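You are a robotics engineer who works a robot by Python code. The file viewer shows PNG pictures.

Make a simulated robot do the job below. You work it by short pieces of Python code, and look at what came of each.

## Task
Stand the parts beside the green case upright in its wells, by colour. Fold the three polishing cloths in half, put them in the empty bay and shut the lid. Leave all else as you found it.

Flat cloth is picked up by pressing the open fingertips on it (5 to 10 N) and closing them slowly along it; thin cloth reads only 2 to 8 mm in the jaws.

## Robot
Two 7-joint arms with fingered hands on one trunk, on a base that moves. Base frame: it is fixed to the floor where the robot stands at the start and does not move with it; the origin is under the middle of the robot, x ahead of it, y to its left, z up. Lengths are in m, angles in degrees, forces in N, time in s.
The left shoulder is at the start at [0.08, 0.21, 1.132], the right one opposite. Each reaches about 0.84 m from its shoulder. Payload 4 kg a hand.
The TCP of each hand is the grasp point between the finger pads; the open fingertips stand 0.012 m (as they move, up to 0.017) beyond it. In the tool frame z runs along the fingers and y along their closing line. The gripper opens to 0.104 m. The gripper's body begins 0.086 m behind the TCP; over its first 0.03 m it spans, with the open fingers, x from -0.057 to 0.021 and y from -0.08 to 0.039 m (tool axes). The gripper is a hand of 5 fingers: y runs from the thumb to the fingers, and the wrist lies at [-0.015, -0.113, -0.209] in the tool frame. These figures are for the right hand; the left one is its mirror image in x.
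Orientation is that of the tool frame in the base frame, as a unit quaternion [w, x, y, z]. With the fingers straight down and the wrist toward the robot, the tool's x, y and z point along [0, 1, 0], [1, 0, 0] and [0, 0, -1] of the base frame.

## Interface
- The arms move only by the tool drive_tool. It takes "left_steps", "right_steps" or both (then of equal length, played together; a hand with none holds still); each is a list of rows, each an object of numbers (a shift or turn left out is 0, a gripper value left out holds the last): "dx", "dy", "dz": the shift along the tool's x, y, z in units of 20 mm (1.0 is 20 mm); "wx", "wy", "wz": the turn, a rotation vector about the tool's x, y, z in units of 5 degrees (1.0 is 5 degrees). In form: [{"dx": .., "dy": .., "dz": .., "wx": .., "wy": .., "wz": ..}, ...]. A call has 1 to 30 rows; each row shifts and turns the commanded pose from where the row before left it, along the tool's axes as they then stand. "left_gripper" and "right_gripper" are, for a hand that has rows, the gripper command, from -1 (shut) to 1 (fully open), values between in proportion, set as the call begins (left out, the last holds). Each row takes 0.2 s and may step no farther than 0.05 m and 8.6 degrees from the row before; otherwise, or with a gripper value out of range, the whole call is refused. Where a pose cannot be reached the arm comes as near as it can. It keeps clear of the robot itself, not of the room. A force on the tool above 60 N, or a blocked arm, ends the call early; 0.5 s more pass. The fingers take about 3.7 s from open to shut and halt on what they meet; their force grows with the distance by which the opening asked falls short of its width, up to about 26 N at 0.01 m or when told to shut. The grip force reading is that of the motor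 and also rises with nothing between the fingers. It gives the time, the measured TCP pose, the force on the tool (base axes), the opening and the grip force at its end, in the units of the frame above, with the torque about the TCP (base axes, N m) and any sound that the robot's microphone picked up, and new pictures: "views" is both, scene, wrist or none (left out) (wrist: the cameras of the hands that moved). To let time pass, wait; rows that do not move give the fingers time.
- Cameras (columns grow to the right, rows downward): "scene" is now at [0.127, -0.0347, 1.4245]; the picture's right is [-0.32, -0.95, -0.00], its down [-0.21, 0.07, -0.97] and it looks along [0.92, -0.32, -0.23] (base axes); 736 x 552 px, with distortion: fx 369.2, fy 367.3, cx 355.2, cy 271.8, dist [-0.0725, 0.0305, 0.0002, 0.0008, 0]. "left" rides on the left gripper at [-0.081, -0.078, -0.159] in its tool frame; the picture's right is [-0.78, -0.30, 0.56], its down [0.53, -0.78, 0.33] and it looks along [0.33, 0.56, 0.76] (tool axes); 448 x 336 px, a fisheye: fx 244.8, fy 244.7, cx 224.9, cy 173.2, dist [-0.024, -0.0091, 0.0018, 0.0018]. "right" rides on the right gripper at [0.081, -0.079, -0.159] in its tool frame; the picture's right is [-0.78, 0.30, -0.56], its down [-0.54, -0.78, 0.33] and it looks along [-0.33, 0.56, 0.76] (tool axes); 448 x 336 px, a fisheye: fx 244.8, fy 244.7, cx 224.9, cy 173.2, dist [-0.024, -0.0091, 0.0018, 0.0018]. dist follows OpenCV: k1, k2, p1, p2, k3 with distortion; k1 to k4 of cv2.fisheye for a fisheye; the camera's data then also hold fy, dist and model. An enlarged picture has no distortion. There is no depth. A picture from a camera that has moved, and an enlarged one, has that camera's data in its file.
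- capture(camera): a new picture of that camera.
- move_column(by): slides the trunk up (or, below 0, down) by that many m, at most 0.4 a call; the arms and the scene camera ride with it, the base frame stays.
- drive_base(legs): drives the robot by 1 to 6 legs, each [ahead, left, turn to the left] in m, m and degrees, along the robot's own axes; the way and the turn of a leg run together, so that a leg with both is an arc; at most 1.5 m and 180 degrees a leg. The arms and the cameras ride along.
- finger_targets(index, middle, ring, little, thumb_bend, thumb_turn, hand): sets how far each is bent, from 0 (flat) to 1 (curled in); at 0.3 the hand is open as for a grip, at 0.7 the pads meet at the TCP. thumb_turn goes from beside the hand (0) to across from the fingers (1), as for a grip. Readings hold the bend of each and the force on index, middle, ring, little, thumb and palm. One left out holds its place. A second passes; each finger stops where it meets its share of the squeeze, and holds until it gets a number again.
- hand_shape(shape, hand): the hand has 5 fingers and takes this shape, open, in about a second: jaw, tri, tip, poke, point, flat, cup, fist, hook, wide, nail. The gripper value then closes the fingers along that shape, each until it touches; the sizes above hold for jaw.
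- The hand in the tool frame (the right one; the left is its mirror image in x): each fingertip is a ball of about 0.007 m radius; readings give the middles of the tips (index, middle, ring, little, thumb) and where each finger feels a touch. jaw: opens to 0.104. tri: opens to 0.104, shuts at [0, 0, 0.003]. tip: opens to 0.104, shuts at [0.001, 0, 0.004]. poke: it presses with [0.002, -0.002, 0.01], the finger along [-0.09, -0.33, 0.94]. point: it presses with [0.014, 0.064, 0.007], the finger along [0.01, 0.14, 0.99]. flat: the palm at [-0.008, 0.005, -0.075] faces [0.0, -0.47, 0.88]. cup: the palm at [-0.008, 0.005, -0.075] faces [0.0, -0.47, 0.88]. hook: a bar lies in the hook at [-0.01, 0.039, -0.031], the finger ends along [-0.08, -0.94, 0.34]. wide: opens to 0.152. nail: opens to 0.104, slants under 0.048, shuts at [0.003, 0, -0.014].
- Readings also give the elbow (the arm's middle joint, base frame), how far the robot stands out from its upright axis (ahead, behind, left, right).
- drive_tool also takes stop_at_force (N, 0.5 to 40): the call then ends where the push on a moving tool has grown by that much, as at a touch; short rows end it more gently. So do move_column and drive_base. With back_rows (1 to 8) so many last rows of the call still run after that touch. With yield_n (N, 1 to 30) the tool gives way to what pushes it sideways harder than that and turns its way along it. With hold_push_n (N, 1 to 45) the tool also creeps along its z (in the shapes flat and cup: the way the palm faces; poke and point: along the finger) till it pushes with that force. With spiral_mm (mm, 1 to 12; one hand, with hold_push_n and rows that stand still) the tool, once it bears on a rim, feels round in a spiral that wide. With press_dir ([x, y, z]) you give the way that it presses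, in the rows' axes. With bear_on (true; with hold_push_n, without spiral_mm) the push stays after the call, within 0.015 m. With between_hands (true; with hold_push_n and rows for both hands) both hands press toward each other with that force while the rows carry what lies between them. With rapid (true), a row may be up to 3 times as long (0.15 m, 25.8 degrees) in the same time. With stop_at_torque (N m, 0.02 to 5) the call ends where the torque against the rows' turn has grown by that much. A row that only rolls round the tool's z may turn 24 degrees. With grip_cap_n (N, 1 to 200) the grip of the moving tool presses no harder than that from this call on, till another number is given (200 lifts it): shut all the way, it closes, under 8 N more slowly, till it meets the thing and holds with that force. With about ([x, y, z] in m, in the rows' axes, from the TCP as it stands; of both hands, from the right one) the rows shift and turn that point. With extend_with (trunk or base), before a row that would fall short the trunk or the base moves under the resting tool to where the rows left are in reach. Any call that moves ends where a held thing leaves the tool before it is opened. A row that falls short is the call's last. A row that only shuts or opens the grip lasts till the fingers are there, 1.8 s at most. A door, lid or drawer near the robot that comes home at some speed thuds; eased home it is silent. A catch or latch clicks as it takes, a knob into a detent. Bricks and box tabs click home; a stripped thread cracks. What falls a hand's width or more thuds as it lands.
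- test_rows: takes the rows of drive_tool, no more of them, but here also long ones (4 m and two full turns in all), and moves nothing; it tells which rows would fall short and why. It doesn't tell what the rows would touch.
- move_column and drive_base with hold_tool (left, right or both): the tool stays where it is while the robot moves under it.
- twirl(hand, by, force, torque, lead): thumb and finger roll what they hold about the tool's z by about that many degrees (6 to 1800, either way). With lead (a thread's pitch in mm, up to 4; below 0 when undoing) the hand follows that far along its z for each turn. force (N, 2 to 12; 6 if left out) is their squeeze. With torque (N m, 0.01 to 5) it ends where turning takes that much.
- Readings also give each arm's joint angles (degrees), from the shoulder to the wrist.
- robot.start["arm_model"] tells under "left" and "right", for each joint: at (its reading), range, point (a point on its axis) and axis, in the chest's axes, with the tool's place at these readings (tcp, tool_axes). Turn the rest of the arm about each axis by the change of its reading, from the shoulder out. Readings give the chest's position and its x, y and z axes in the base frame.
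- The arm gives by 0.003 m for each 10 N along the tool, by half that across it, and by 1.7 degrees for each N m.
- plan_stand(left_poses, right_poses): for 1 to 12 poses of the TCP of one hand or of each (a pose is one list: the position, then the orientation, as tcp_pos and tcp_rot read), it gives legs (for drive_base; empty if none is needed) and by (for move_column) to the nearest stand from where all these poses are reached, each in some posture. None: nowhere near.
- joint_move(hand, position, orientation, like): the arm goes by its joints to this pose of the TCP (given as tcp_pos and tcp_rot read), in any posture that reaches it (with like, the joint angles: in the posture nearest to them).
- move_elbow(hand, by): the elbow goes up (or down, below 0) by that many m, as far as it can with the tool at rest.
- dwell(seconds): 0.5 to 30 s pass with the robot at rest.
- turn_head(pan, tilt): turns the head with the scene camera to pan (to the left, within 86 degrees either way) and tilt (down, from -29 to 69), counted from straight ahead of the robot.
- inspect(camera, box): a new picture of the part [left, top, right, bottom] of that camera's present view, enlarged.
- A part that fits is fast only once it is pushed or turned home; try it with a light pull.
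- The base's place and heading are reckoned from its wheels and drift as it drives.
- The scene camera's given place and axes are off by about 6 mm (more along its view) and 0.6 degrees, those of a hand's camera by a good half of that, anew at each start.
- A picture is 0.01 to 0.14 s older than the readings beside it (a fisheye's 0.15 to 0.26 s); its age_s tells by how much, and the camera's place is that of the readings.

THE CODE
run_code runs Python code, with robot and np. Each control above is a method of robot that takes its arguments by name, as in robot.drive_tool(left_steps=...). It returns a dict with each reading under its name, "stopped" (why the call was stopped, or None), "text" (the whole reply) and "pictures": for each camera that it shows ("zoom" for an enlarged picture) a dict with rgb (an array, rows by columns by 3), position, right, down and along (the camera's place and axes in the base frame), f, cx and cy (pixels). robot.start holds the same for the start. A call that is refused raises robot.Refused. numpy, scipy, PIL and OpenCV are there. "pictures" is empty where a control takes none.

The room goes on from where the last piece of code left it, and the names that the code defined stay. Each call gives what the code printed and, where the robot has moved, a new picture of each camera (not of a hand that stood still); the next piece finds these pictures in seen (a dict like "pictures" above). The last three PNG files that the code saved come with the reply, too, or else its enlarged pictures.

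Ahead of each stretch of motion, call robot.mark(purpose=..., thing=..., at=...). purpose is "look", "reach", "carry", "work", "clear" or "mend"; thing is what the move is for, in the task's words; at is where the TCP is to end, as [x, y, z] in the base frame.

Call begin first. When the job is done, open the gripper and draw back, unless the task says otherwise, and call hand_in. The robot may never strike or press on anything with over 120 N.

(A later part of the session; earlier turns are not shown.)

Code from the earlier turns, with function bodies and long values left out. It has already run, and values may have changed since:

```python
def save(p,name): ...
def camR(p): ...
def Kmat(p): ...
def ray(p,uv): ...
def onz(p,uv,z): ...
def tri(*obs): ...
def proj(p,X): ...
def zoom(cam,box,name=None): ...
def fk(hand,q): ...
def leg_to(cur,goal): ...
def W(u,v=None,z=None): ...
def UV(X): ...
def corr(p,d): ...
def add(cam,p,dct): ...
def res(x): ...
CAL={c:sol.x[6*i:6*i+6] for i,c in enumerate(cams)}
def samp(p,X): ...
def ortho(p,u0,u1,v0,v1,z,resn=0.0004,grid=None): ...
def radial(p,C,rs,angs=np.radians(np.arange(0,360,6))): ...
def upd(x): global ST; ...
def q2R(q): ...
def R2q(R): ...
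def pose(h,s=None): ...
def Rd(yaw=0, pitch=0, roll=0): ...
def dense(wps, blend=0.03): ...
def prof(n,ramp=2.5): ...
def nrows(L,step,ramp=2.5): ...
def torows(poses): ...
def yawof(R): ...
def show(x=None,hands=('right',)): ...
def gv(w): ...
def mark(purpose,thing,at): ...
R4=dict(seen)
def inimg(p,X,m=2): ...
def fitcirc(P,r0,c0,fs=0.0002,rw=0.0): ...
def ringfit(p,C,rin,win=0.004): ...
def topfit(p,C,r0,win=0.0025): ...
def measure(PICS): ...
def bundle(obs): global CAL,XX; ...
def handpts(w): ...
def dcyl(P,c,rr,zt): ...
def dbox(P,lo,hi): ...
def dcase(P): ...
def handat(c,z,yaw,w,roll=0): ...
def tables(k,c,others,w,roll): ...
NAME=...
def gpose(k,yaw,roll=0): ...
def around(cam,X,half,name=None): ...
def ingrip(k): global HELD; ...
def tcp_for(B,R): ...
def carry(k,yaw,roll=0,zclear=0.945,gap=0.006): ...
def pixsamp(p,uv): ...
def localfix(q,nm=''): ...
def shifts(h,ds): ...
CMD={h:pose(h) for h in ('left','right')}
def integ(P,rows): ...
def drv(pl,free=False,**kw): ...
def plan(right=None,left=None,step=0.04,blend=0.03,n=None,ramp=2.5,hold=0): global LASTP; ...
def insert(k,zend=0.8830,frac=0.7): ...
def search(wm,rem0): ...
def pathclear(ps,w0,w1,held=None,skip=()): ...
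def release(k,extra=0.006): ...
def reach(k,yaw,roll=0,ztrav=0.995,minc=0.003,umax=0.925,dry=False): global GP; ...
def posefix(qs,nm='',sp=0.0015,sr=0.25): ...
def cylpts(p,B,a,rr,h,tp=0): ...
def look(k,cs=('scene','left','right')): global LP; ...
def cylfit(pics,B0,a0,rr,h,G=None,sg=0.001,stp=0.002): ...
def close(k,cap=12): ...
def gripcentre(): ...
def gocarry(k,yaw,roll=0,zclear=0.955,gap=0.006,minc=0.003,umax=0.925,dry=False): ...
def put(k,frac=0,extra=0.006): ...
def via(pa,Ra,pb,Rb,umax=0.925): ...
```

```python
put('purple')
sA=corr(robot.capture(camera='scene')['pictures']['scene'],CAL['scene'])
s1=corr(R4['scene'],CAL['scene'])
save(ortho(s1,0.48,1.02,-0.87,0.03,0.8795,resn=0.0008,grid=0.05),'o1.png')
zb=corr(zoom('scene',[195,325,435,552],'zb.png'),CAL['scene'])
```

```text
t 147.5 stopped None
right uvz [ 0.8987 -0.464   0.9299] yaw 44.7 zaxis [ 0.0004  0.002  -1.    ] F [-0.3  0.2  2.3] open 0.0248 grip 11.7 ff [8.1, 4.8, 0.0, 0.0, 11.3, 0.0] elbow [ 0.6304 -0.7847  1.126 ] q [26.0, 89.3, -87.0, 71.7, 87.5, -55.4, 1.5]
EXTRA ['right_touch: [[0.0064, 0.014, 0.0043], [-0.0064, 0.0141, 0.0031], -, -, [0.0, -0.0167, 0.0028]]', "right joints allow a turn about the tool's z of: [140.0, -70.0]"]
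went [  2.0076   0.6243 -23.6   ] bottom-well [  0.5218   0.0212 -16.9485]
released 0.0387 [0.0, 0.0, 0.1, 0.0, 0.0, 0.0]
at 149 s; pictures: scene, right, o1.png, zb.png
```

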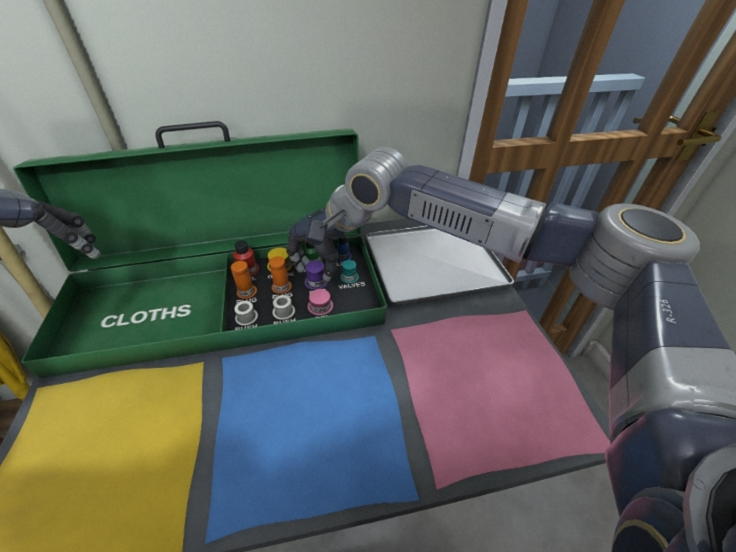

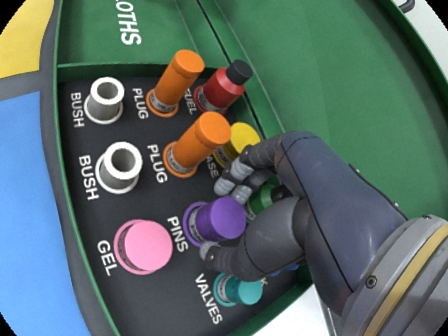

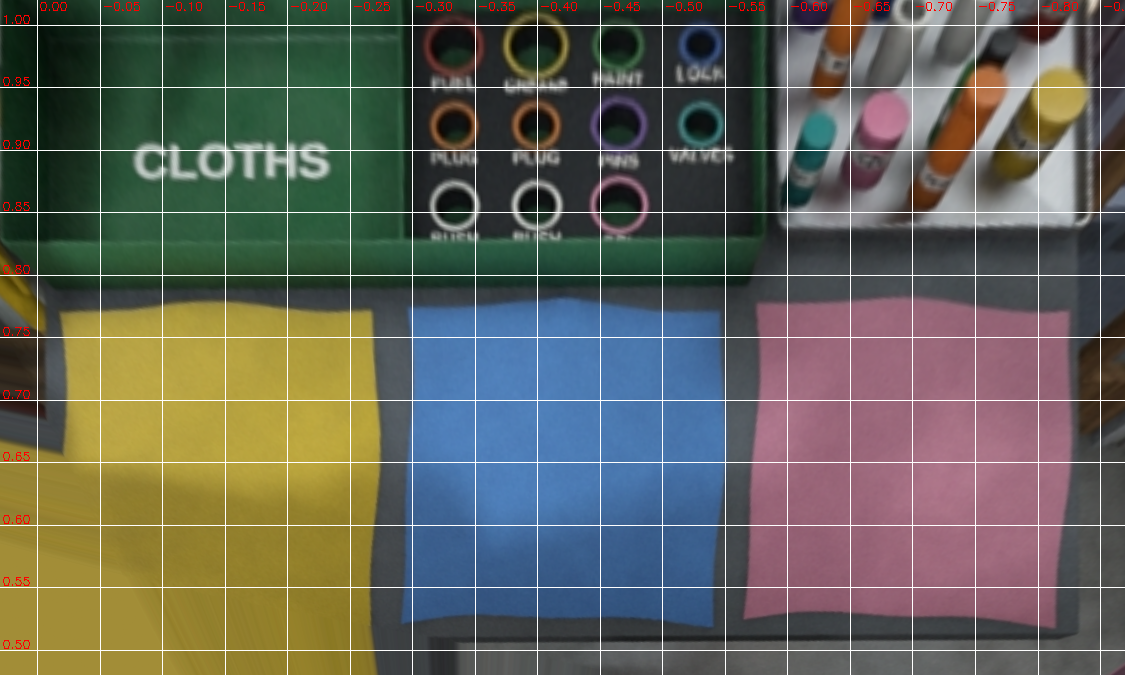

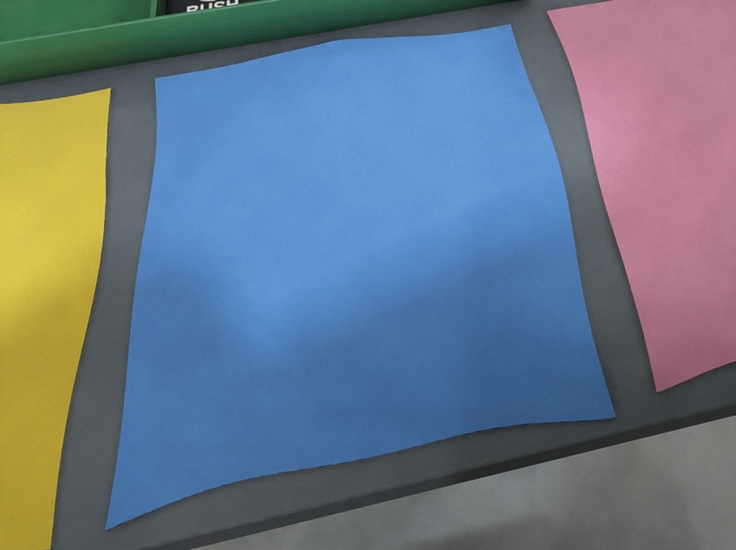

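```python
mark('look','yellow cloth and the empty bay',pose('right')[0])
x=upd(robot.turn_head(pan=22,tilt=50)); sB=corr(x['pictures']['scene'],CAL['scene'])
save(ortho(sB,0.48,1.02,-0.60,0.05,0.8795,resn=0.0008,grid=0.05),'o1.png')
def tpath(right,left):
    rows={}
    for h,w in (('right',right),('left',left)):
        if w: rows[h+'_steps']=torows([CMD[h]]+w)
    return '\n'.join(l for l in robot.test_rows(**rows)['text'].split('\n') if 'fingertips' not in l)
def pair(u,v,z,hs=0.10,yaw=15,pitch=0,dz=0): return (W(u,v-hs,z-dz),Rd(yaw,pitch)),(W(u,v+hs,z-dz),Rd(-yaw,pitch))
for dz in (0,0.1):
  for nm,vc in (('yellow',-0.144),('blue',-0.419),('pink',-0.695)):
    seq=[pair(0.68,-0.25,1.03,dz=dz),pair(0.647,vc,1.0,dz=dz),pair(0.647,vc,0.892,dz=dz),pair(0.647,vc,1.04,dz=dz),pair(0.70,-0.159,1.04,dz=dz),pair(0.83,-0.159,1.02,dz=dz),pair(0.93,-0.159,0.90,dz=dz)]
    print(dz,nm,tpath([s[0] for s in seq],[s[1] for s in seq]))
```

```text
0 yellow every row is in reach
0 blue every row is in reach
0 pink every row is in reach
0.1 yellow every row is in reach
0.1 blue every row is in reach
0.1 pink every row is in reach
at 150 s; pictures: scene, o1.png
```

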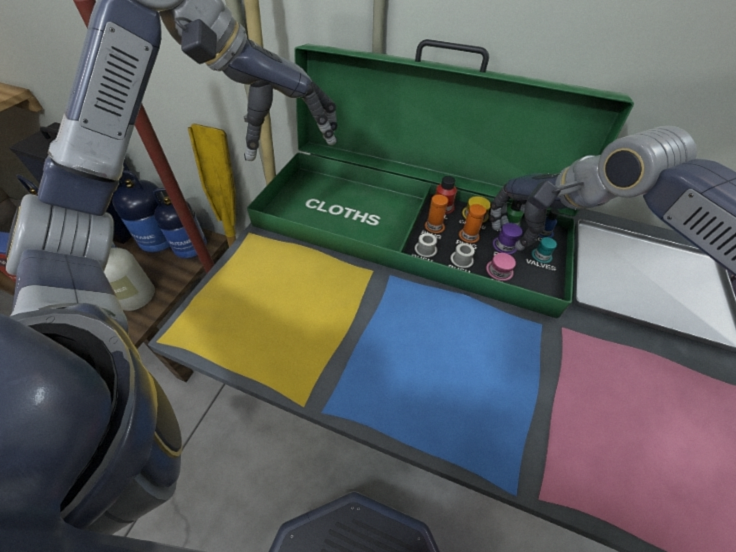

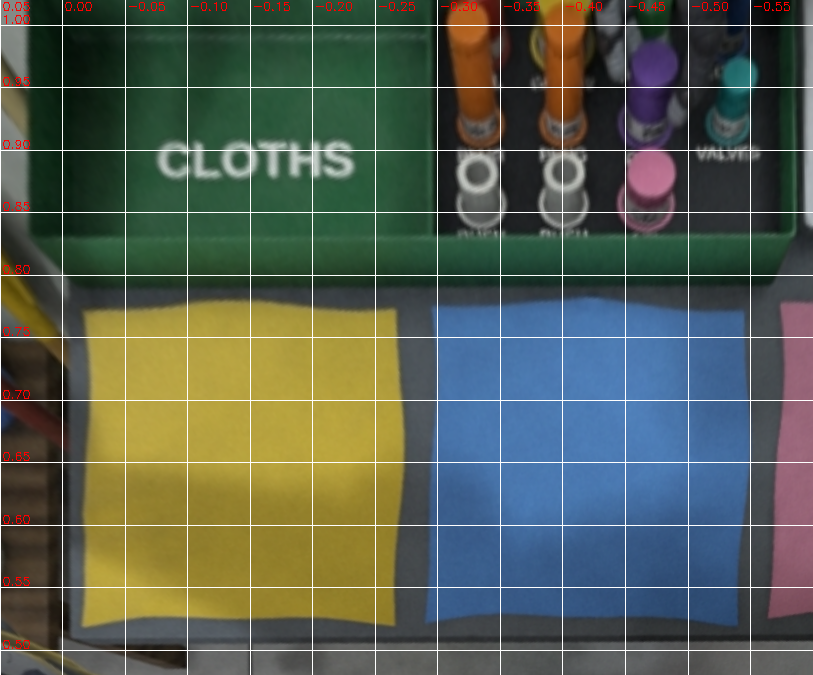

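```python
mark('clear',NAME['purple'],pose('right')[0]+[0,0,0.1])
x=upd(robot.move_column(by=0.10)); show(hands=('right','left'))
robot.mark(purpose='reach',thing='yellow polishing cloth',at=[float(a) for a in W(0.6475,-0.245,0.897)])
x=upd(robot.hand_shape(shape='tri',hand='left'))
CMD={h:pose(h) for h in ('left','right')}
A=pair(0.6475,-0.145,0.945); Bp=pair(0.6475,-0.145,0.899)
pl=plan(right=[(W(0.80,-0.40,1.02),Rd(35)),A[0],Bp[0]],left=[A[1],Bp[1]],step=0.04,blend=0.04,hold=1)
t=robot.test_rows(**pl)['text']; print(len(pl['right_steps']),t)
camd=[np.linalg.norm((a[0]+a[1]@np.array([.081,-.079,-.159]))-(b[0]+b[1]@np.array([-.081,-.079,-.159]))) for a,b in zip(LASTP['right'],LASTP['left'])]; print(np.round(camd,3))
print(pathclear(LASTP['right'],0.04,0.04))
```

```text
t 152.2 stopped None
right uvz [ 0.8991 -0.4637  1.0275] yaw 44.7 zaxis [-0.002   0.0004 -1.    ] F [-0.   1.2  0.3] open 0.0397 grip 0.1 ff [0.0, 0.0, 0.0, 0.0, 0.0, 0.0] elbow [ 0.6313 -0.7844  1.226 ] q [25.9, 89.1, -87.4, 71.5, 87.5, -55.1, 1.4]
left uvz [ 0.7897 -0.1272  1.1794] yaw -44.7 zaxis [-0.0023 -0.0038 -1.    ] F [-0.4  2.5 -0.8] open 0.1038 grip 0.1 ff [0.0, 0.0, 0.1, 0.1, 0.0, 0.1] elbow [0.5229 0.0339 1.171 ] q [55.3, 81.1, -41.5, 82.9, 87.7, -101.9, -20.8]
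14 every row is in reach
left fingertips at the last pose, as now bent (base frame): [[0.637, -0.303, 0.897], [0.647, -0.29, 0.896], [0.601, -0.238, 0.95], [0.608, -0.228, 0.956], [0.546, -0.229, 0.898]]
right fingertips at the last pose, as now bent (base frame): [[0.551, -0.447, 0.894], [0.549, -0.463, 0.895], [0.515, -0.476, 0.954], [0.513, -0.487, 0.96], [0.497, -0.45, 0.895]]
[0.382 0.376 0.355 0.322 0.289 0.256 0.224 0.192 0.161 0.13  0.101 0.085 0.084 0.084]
(0.0534, 'or1', 2)
at 153 s; pictures: scene, right, left
```

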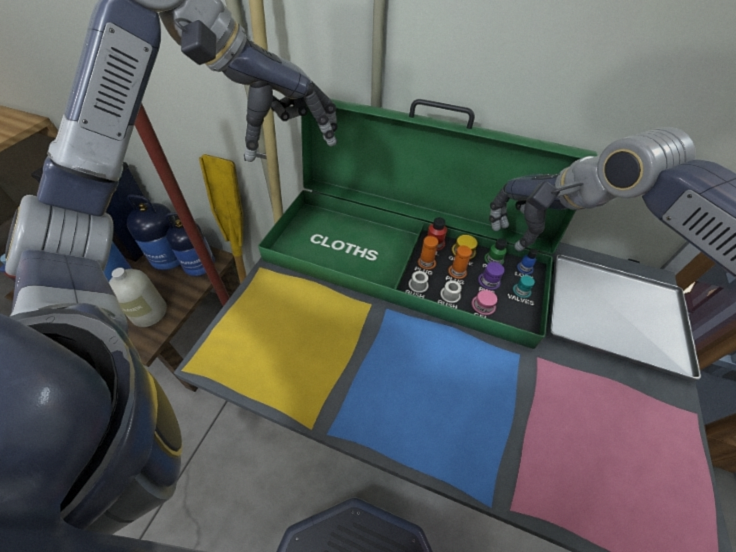

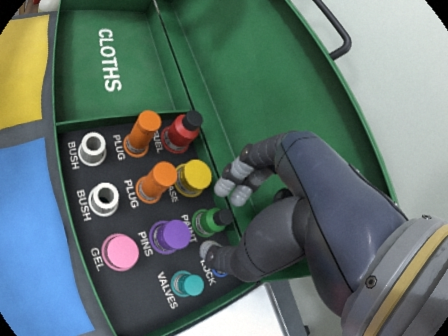

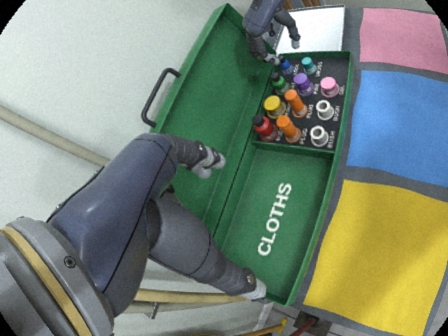

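```python
x=drv(pl,free=True,right_gripper=gv(0.04),left_gripper=gv(0.04)); show(hands=('right','left'))
a=around('scene',W(0.6475,-0.145,0.9),110,'a.png')
```

```text
left meas-cmd mm [1.2 0.9 1. ] deg [-0.21  0.15  0.33]
right meas-cmd mm [-0.8 -0.7 -0.6] deg [-0.01 -0.16 -0.22]
t 156.8 stopped None
right uvz [ 0.6467 -0.2457  0.8984] yaw 15.2 zaxis [ 0.0009 -0.0027 -1.    ] F [-0.8  0.7  0.5] open 0.0412 grip 0.1 ff [0.1, 0.0, 0.0, 0.1, 0.0, 0.0] elbow [ 0.6555 -0.5585  1.182 ] q [-18.8, 79.5, -104.7, 87.9, 42.1, -81.0, 102.4]
left uvz [ 0.6487 -0.0441  0.9   ] yaw -15.3 zaxis [ 0.0042  0.0016 -1.    ] F [ 0.3  1.1 -1.3] open 0.0391 grip 0.0 ff [0.0, 0.0, 0.1, 0.0, 0.0, 0.0] elbow [ 0.342  -0.1501  0.939 ] q [97.3, 15.6, -53.0, 112.3, 43.5, -95.5, -43.9]
EXTRA ["left joints allow a turn about the tool's z of: [180.0, -100.0]", "right joints allow a turn about the tool's z of: [120.0, -60.0]"]
at 157 s; pictures: scene, right, left, a.png
```

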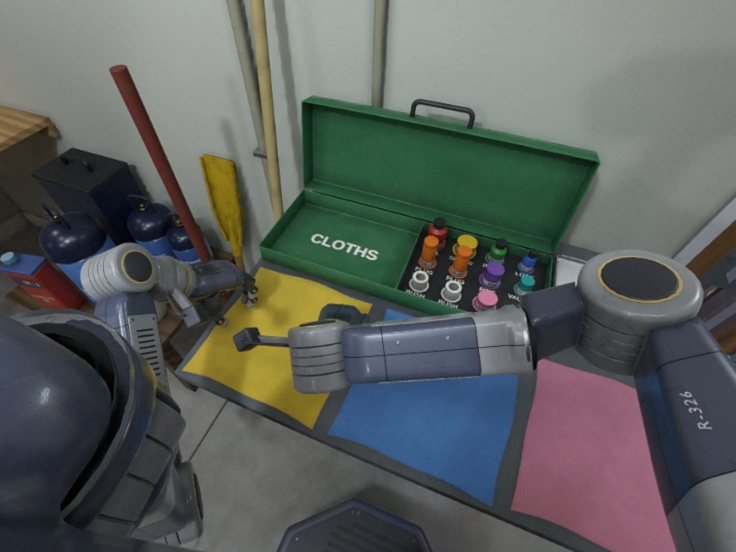

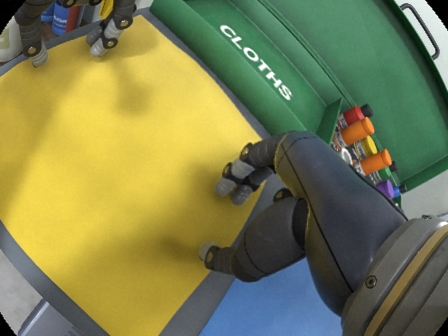

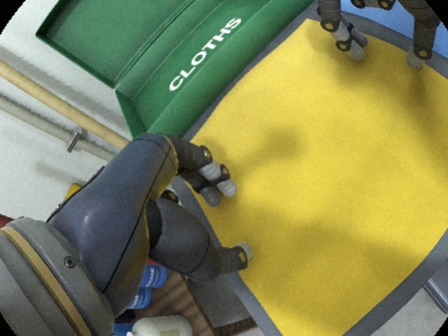

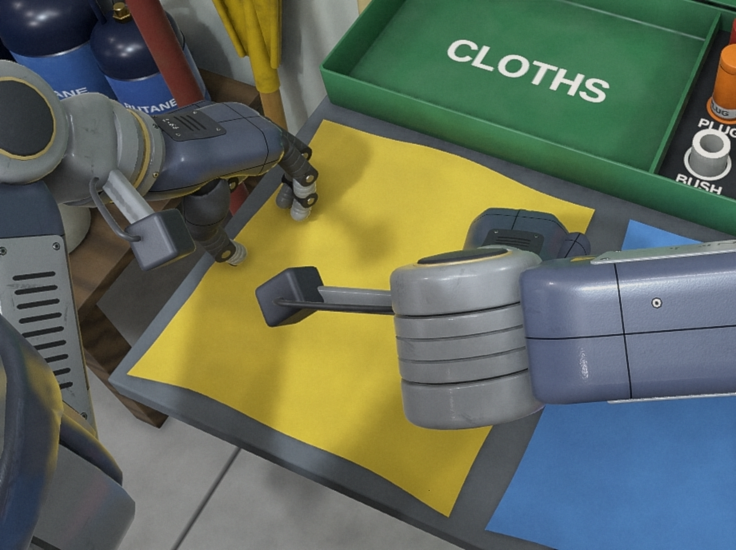

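```python
robot.mark(purpose='work',thing='yellow polishing cloth',at=[float(a) for a in W(0.6475,-0.245,0.892)])
still=lambda n:{'right_steps':[{'dx':0.0}]*n,'left_steps':[{'dx':0.0}]*n}
x=drv(still(6),hold_push_n=7); show(hands=('right','left')); print(x['right_fingertips'],x['left_fingertips'])
a=around('right',pose('right')[0],70,'a.png'); b=around('left',pose('left')[0],70,'b.png')
```

```text
t 158.5 stopped None
right uvz [ 0.6471 -0.2458  0.892 ] yaw 15.2 zaxis [-0.0009 -0.0018 -1.    ] F [-1.   0.9  7.9] open 0.0418 grip 0.0 ff [0.1, 0.1, 0.1, 0.0, 0.1, 0.0] elbow [ 0.6546 -0.5588  1.177 ] q [-18.8, 78.5, -105.0, 87.1, 41.4, -80.2, 102.3]
left uvz [ 0.6483 -0.0444  0.8923] yaw -15.2 zaxis [ 0.0084  0.0032 -1.    ] F [0.1 0.3 5.4] open 0.0406 grip 0.0 ff [0.0, 0.0, 0.0, 0.0, 0.0, 0.0] elbow [ 0.3428 -0.1583  0.937 ] q [97.9, 14.0, -53.1, 111.5, 42.5, -94.6, -45.9]
EXTRA ['left_mean force: [0.34, 0.88, 3.83]', 'right_mean force: [-0.12, 1.23, 4.04]', "left joints allow a turn about the tool's z of: [180.0, -110.0]", "right joints allow a turn about the tool's z of: [120.0, -60.0]"]
[[0.0081, 0.027, 0.0044], [-0.0089, 0.0272, 0.0033], [-0.0252, -0.0071, -0.0556], [-0.0363, -0.0081, -0.062], [-0.0005, -0.0281, 0.0036]] [[-0.009, 0.0271, 0.0041], [0.0076, 0.0261, 0.0037], [0.0256, -0.0068, -0.055], [0.0356, -0.0081, -0.0623], [-0.0008, -0.0279, 0.003]]
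at 158 s; pictures: scene, right, left, a.png, b.png
```

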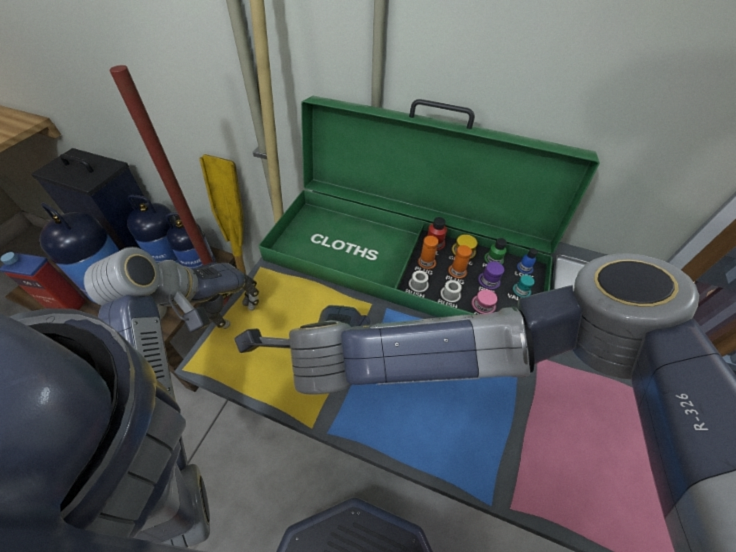

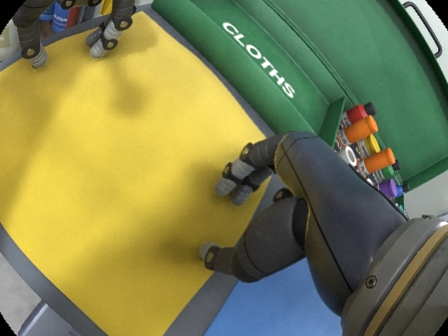

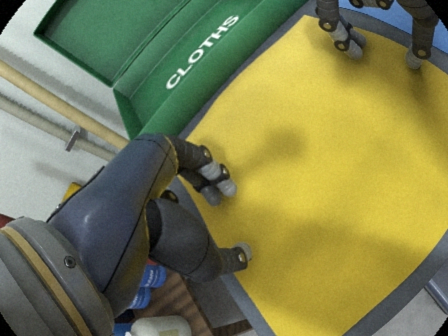

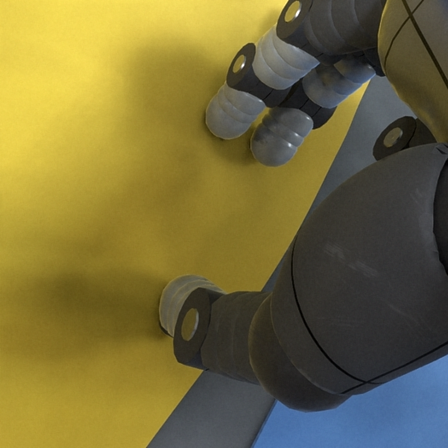

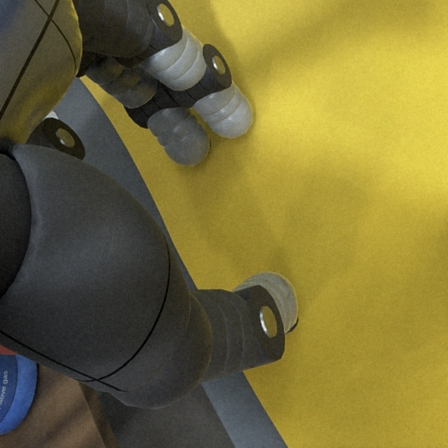

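```python
x=drv(still(11),hold_push_n=7,right_gripper=-1,left_gripper=-1,grip_cap_n=200); show(hands=('right','left')); print(x['right_fingertips'],x['left_fingertips'])
a=around('right',pose('right')[0],70,'a.png'); b=around('left',pose('left')[0],70,'b.png')
```

```text
t 160.9 stopped stopped in row 1 (left hand): the held thing left the tool; the commanded pose is now the measured one
right uvz [ 0.6459 -0.2456  0.8927] yaw 15.4 zaxis [ 0.0026 -0.0036 -1.    ] F [-0.   1.8 -0.3] open 0.0059 grip 25.9 ff [0.0, 0.1, 0.0, 0.0, 0.0, 0.0] elbow [ 0.6543 -0.5579  1.177 ] q [-18.9, 78.5, -104.9, 87.4, 41.2, -80.7, 102.5]
left uvz [ 0.648  -0.0445  0.8915] yaw -15.2 zaxis [ 0.0069  0.0045 -1.    ] F [-0.2  2.3  4.7] open 0.0009 grip 0.2 ff [0.0, 0.1, 0.0, 0.1, 0.0, 0.1] elbow [ 0.3432 -0.1592  0.937 ] q [97.9, 13.8, -53.1, 111.5, 42.3, -94.6, -45.9]
EXTRA ["left joints allow a turn about the tool's z of: [180.0, -110.0]", "right joints allow a turn about the tool's z of: [120.0, -60.0]", 'stopped in row 1 (left hand): the held thing left the tool; the commanded pose is now the measured one']
[[0.0073, 0.0046, 0.0017], [-0.0096, -0.0055, -0.0014], [-0.025, -0.0077, -0.0604], [-0.0368, -0.0066, -0.065], [0.0014, -0.0072, 0.0006]] [[-0.0081, 0.0106, 0.0029], [0.0086, -0.0032, 0.0033], [0.0256, -0.0068, -0.055], [0.0356, -0.0081, -0.0623], [-0.0022, -0.0056, 0.0018]]
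at 162 s; pictures: scene, right, left, a.png, b.png
```

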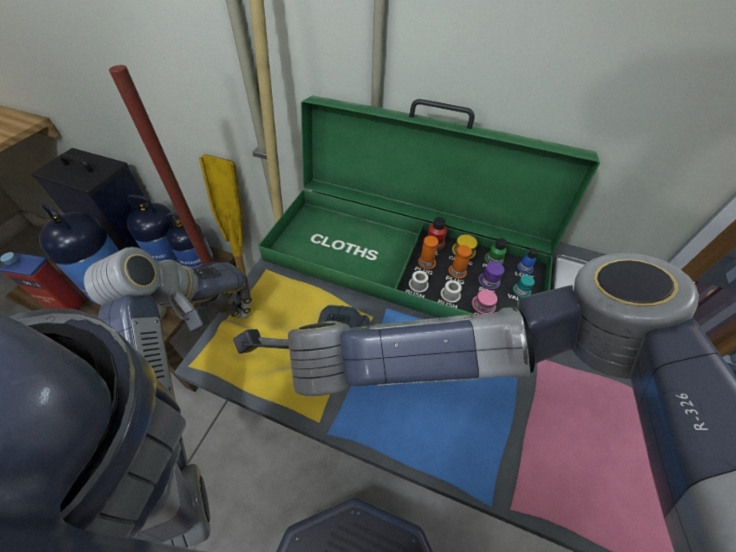

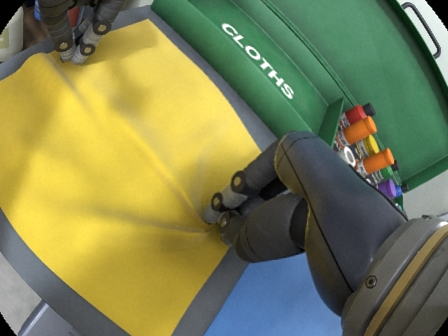

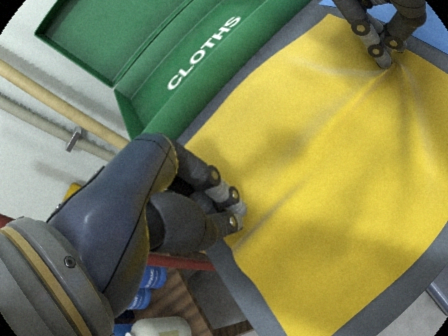

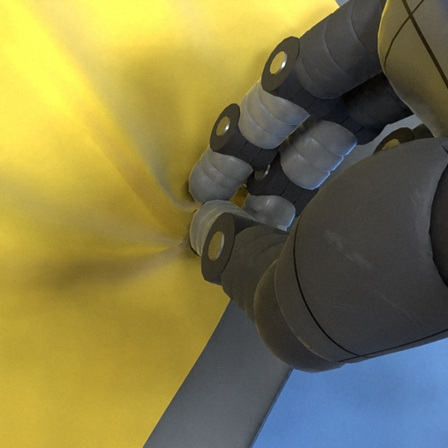

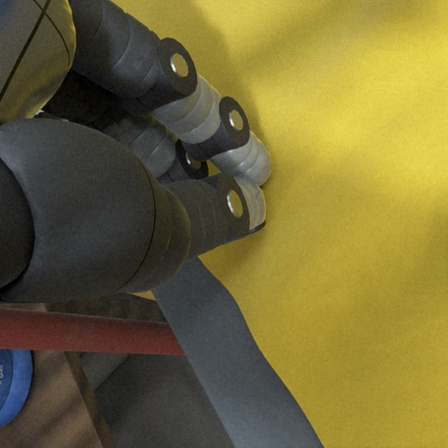

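```python
def cap(cam): return corr(robot.capture(camera=cam)['pictures'][cam],CAL[cam])
def orth3(u0,u1,v0,v1,z=0.881,name='o1.png',resn=0.0006,cs=('scene','right','left')):
    save(np.hstack([ortho(cap(c),u0,u1,v0,v1,z,resn=resn,grid=0.05) for c in cs]),name)
orth3(0.49,0.81,-0.30,0.02)
a=around('right',pose('left')[0]+W(0,-0.015,0),45,'a.png'); b=around('scene',pose('left')[0],35,'b.png')
```

```text
at 166 s; pictures: o1.png, a.png, b.png
```

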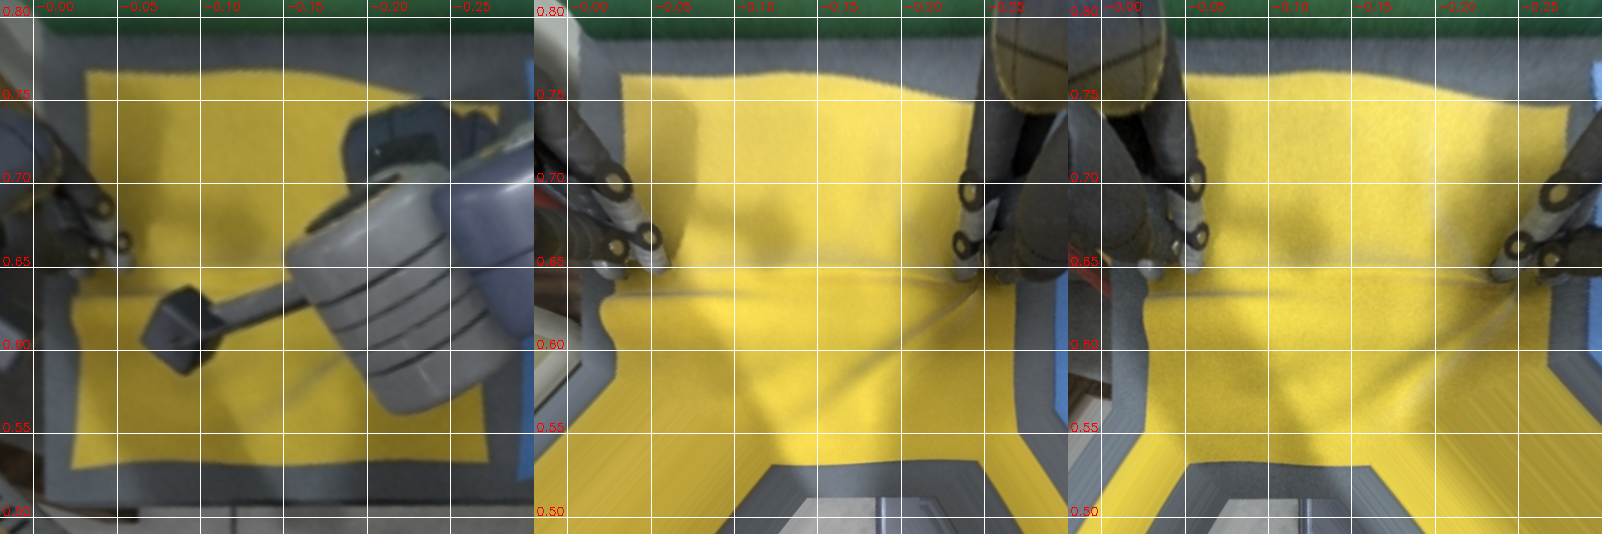

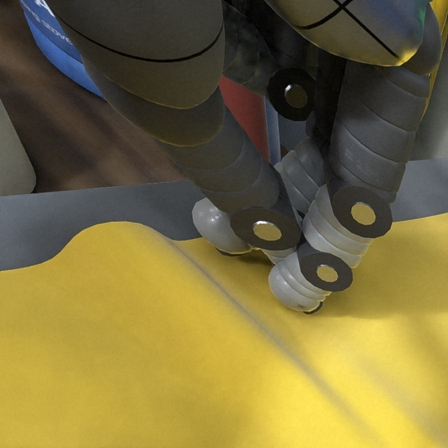

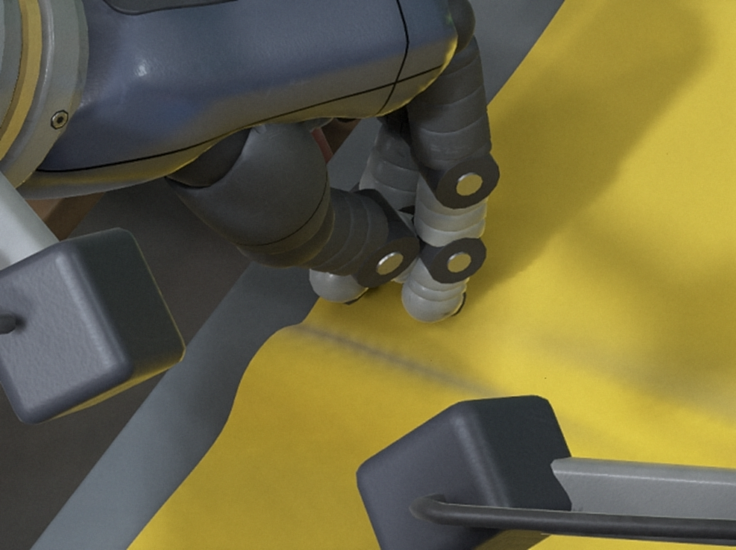

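```python
robot.mark(purpose='mend',thing='yellow polishing cloth',at=[float(a) for a in W(0.643,-0.056,0.892)])
CMD={h:pose(h) for h in ('left','right')}
x=drv(plan(left=[(W(0.645,-0.050,0.912),Rd(-18))],n=2,ramp=1))
x=upd(robot.hand_shape(shape='tip',hand='left')); print(x['left_fingertips'],x['left_opening'])
x=drv(plan(left=[(W(0.643,-0.056,0.898),Rd(-20))],n=10),free=True,left_gripper=gv(0.04)); show(hands=('right','left')); print(x['right_fingertips'],x['left_fingertips'])
a=around('right',pose('left')[0]+W(0,-0.015,0),45,'a.png'); b=around('scene',pose('left')[0],35,'b.png')
```

```text
[[-0.0041, 0.0537, 0.0035], [0.0115, -0.0045, -0.0466], [0.0249, -0.0075, -0.0566], [0.0362, -0.0097, -0.0634], [0.0008, -0.0574, 0.0017]] 0.0945
left meas-cmd mm [ 0.4  0.2 -1.6] deg [ 0.25 -0.26 -0.05]
t 172.0 stopped None
right uvz [ 0.6468 -0.2454  0.8935] yaw 15.2 zaxis [ 0.0026 -0.0036 -1.    ] F [0.1 2.2 3. ] open 0.0 grip 25.7 ff [0.0, 0.0, 0.0, 0.1, 0.0, 0.0] elbow [ 0.6543 -0.5579  1.177 ] q [-18.9, 78.7, -104.8, 87.5, 41.2, -80.8, 102.6]
left uvz [ 0.6434 -0.0558  0.8964] yaw -19.9 zaxis [-0.0057 -0.0028 -1.    ] F [1.5 1.5 1.2] open 0.0394 grip 0.1 ff [0.0, 0.0, 0.0, 0.1, 0.1, 0.1] elbow [ 0.3518 -0.1625  0.936 ] q [90.8, 13.1, -45.3, 112.2, 42.9, -99.5, -49.2]
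EXTRA ["left joints allow a turn about the tool's z of: [180.0, -110.0]"]
[[0.0093, 0.0005, 0.0031], [-0.01, -0.0112, -0.0035], [-0.0249, -0.0038, -0.0654], [-0.0367, -0.0054, -0.0698], [-0.0003, 0.0046, -0.0017]] [[-0.0002, 0.0264, 0.0034], [0.0081, -0.0043, -0.0469], [0.0246, -0.0066, -0.0554], [0.0368, -0.0086, -0.0619], [0.0, -0.0283, 0.003]]
at 172 s; pictures: scene, left, a.png, b.png
```

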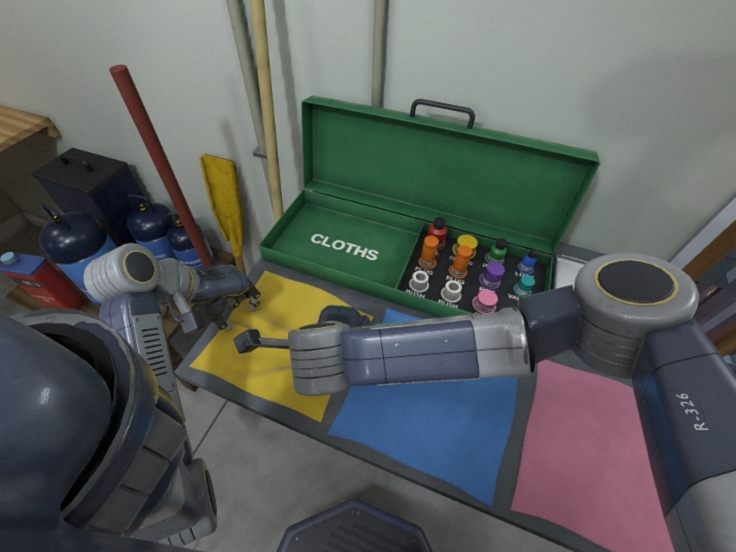

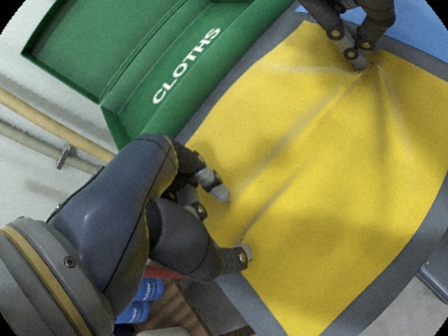

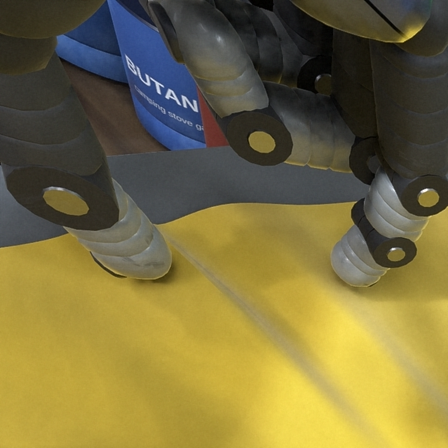

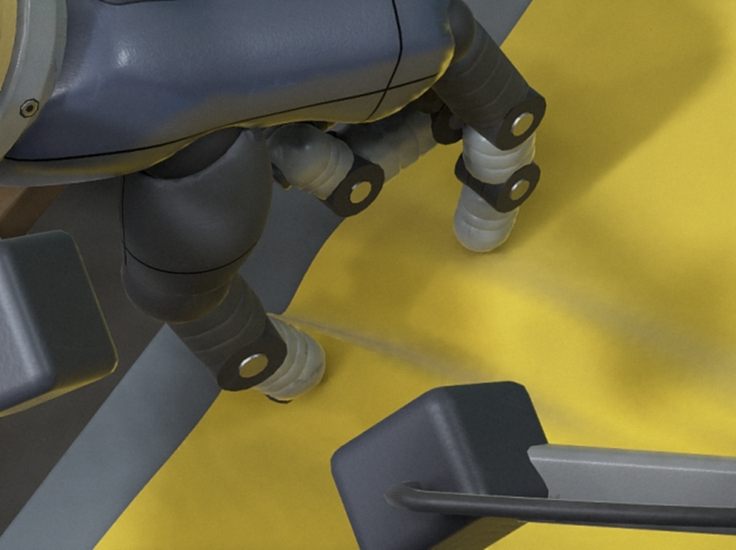

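```python
robot.mark(purpose='work',thing='yellow polishing cloth',at=[float(a) for a in W(0.643,-0.056,0.892)])
x=drv({'left_steps':[{'dx':0.0}]*5},hold_push_n=7); show(hands=('left',))
x=drv({'left_steps':[{'dx':0.0}]*4},hold_push_n=7,left_gripper=-1,grip_cap_n=7); show(hands=('right','left')); print(x['right_fingertips'],x['left_fingertips'])
a=around('right',pose('left')[0]+W(0,-0.015,0),45,'a.png'); b=around('left',pose('right')[0]+W(0,0.01,0),45,'b.png')
```

```text
t 173.2 stopped None
left uvz [ 0.6438 -0.0558  0.8925] yaw -19.9 zaxis [-0.0042 -0.0014 -1.    ] F [ 0.  -0.1  5. ] open 0.0394 grip 0.1 ff [0.0, 0.1, 0.0, 0.0, 0.0, 0.0] elbow [ 0.3519 -0.1656  0.935 ] q [90.9, 12.4, -45.3, 111.7, 42.5, -98.9, -50.2]
EXTRA ['left_mean force: [1.03, 0.93, 2.5]', 'right_mean force: [0.79, 1.94, 2.92]', "left joints allow a turn about the tool's z of: [180.0, -110.0]"]
t 175.9 stopped None
right uvz [ 0.6467 -0.2458  0.8936] yaw 15.2 zaxis [ 0.0036 -0.0018 -1.    ] F [0.1 1.6 3.1] open 0.0 grip 26.1 ff [0.1, 0.0, 0.0, 0.1, 0.0, 0.1] elbow [ 0.6543 -0.5579  1.177 ] q [-18.9, 78.7, -104.8, 87.4, 41.3, -80.8, 102.5]
left uvz [ 0.6445 -0.0566  0.8909] yaw -19.9 zaxis [ 0.0028 -0.0028 -1.    ] F [3.2 2.3 6.7] open 0.0139 grip 7.0 ff [0.0, 0.1, 0.1, 0.1, 0.2, 0.0] elbow [ 0.3523 -0.1697  0.935 ] q [91.1, 11.8, -45.2, 111.7, 42.3, -98.5, -50.8]
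EXTRA ['left_mean force: [2.72, 1.03, 4.68]', 'right_mean force: [0.47, 1.52, 3.05]', "left joints allow a turn about the tool's z of: [180.0, -110.0]"]
[[0.0093, 0.0005, 0.0031], [-0.01, -0.0112, -0.0035], [-0.0249, -0.0038, -0.0654], [-0.0367, -0.0054, -0.0698], [-0.0003, 0.0046, -0.0017]] [[-0.0009, 0.0123, 0.0021], [0.0092, -0.0029, -0.0578], [0.0256, -0.0057, -0.0637], [0.0369, -0.006, -0.0696], [-0.0016, -0.0044, 0.0021]]
at 176 s; pictures: scene, left, a.png, b.png
```

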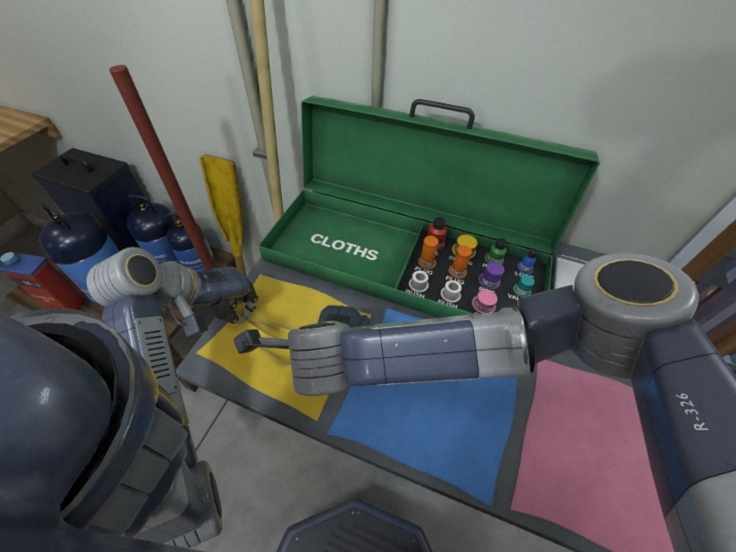

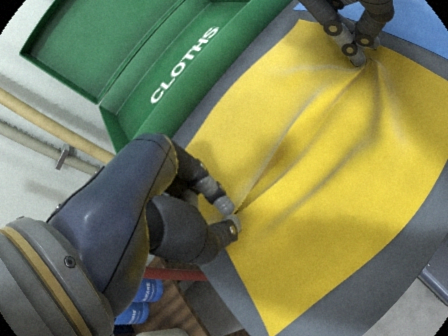

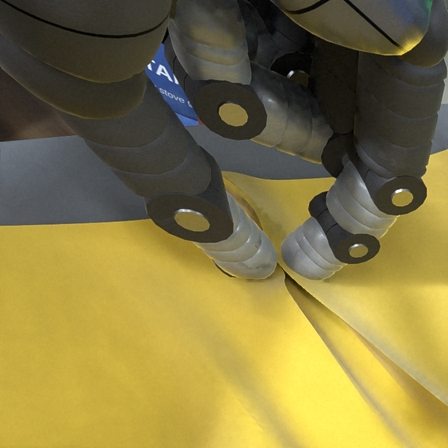

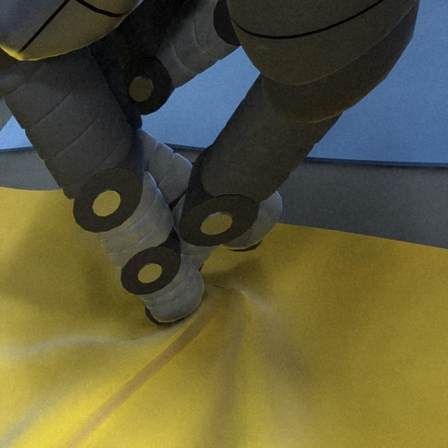

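```python
robot.mark(purpose='work',thing='yellow polishing cloth (fold)',at=[float(a) for a in W(0.6467,-0.247,1.03)])
CMD={h:pose(h) for h in ('left','right')}
x=drv(plan(right=[(W(0.6467,-0.247,0.935),Rd(15))],left=[(W(0.6445,-0.055,0.933),Rd(-20))],step=0.012,hold=1),free=True); show(hands=('right','left')); print(x['right_fingertips'],x['left_fingertips'])
a=around('right',pose('left')[0]+W(0,-0.015,0),45,'a.png'); b=around('left',pose('right')[0]+W(0,0.01,0),45,'b.png')
```

```text
t 177.6 stopped stopped in row 7 (left hand): the held thing left the tool; the commanded pose is now the measured one
right uvz [ 0.6467 -0.2468  0.9334] yaw 15.2 zaxis [ 0.0009 -0.0027 -1.    ] F [-0.3  2.2 -2.3] open 0.0 grip 26.2 ff [0.1, 0.0, 0.1, 0.1, 0.0, 0.0] elbow [ 0.6591 -0.5625  1.198 ] q [-17.9, 83.0, -101.1, 90.6, 45.5, -84.3, 100.5]
left uvz [ 0.6442 -0.0543  0.9301] yaw -19.9 zaxis [-0.0042 -0.0042 -1.    ] F [ 2.4  1.3 -0.6] open 0.0071 grip 0.1 ff [0.1, 0.0, 0.0, 0.0, 0.0, 0.1] elbow [ 0.3566 -0.132   0.942 ] q [87.8, 19.0, -43.1, 114.6, 47.4, -103.1, -42.5]
EXTRA ["left joints allow a turn about the tool's z of: [180.0, -100.0]", "right joints allow a turn about the tool's z of: [120.0, -200.0]", 'stopped in row 7 (left hand): the held thing left the tool; the commanded pose is now the measured one']
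[[0.0088, -0.0006, 0.0038], [-0.01, -0.0112, -0.0035], [-0.0249, -0.0038, -0.0654], [-0.0367, -0.0054, -0.0698], [-0.0003, 0.0046, -0.0017]] [[-0.0012, 0.0121, 0.0044], [0.0078, -0.0033, -0.0496], [0.025, -0.0068, -0.0575], [0.0358, -0.0074, -0.0644], [0.0, -0.0038, 0.0016]]
at 178 s; pictures: scene, right, left, a.png, b.png
```

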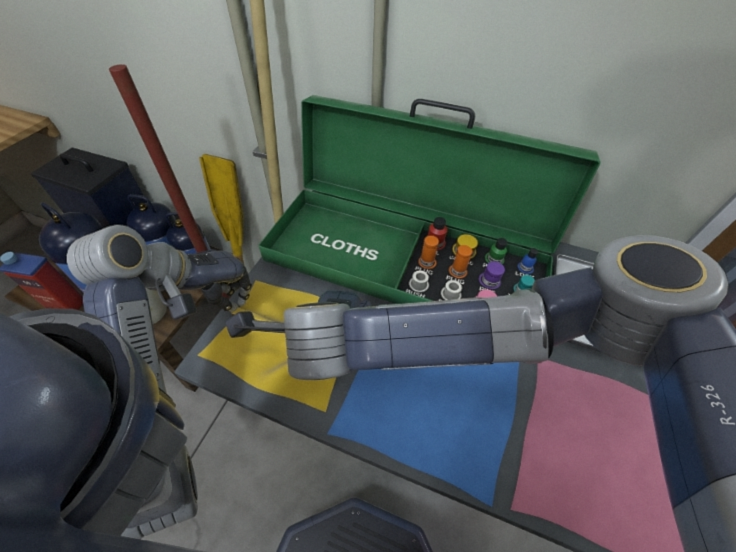

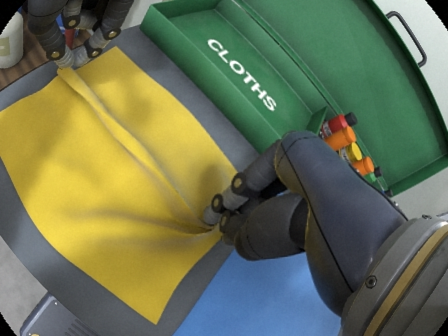

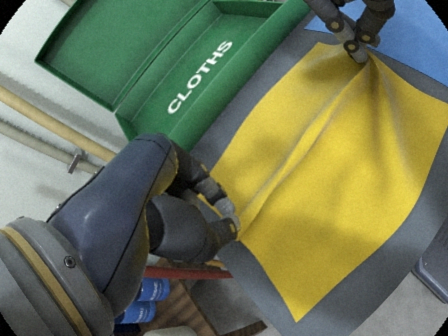

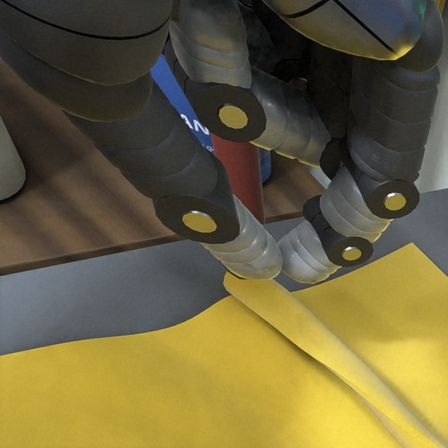

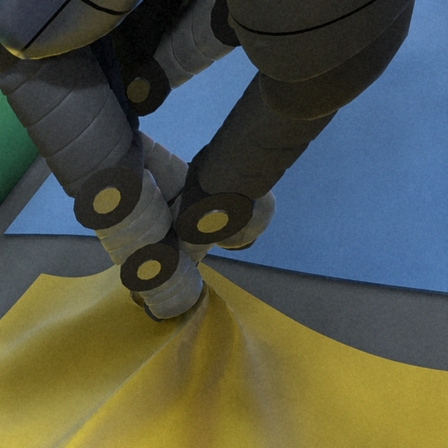

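```python
x=upd(robot.dwell(seconds=0.5)); show(hands=('right','left')); print(x['left_fingertips'],x['left_bend'])
orth3(0.49,0.81,-0.30,0.02)
a=around('right',pose('left')[0]+W(0,-0.015,-0.02),55,'a.png'); b=around('scene',pose('left')[0]-[0,0,0.02],45,'b.png')
```

```text
t 178.2 stopped None
right uvz [ 0.6467 -0.2467  0.9332] yaw 15.2 zaxis [ 0.0026 -0.0036 -1.    ] F [-0.3  2.2 -2.3] open 0.0 grip 26.3 ff [0.0, 0.1, 0.1, 0.1, 0.0, 0.0] elbow [ 0.6591 -0.5625  1.198 ] q [-17.9, 83.0, -101.1, 90.6, 45.5, -84.3, 100.5]
left uvz [ 0.6445 -0.0545  0.9303] yaw -19.9 zaxis [-0.0042 -0.0042 -1.    ] F [ 2.3  1.3 -0.9] open 0.0 grip 2.1 ff [0.0, 0.0, 0.0, 0.1, 0.1, 0.1] elbow [ 0.3566 -0.132   0.942 ] q [87.8, 19.1, -43.1, 114.6, 47.4, -103.1, -42.4]
EXTRA ['left_mean force: [2.59, 0.45, -0.83]', 'right_mean force: [0.49, 2.19, -2.26]']
[[-0.0016, 0.008, 0.0049], [0.0098, -0.0045, -0.0471], [0.0251, -0.0078, -0.056], [0.0362, -0.0073, -0.0612], [-0.0004, -0.0047, 0.0026]] [0.67, 0.93, 0.95, 0.96, 0.7, 1.0]
at 178 s; pictures: scene, left, o1.png, a.png, b.png
```

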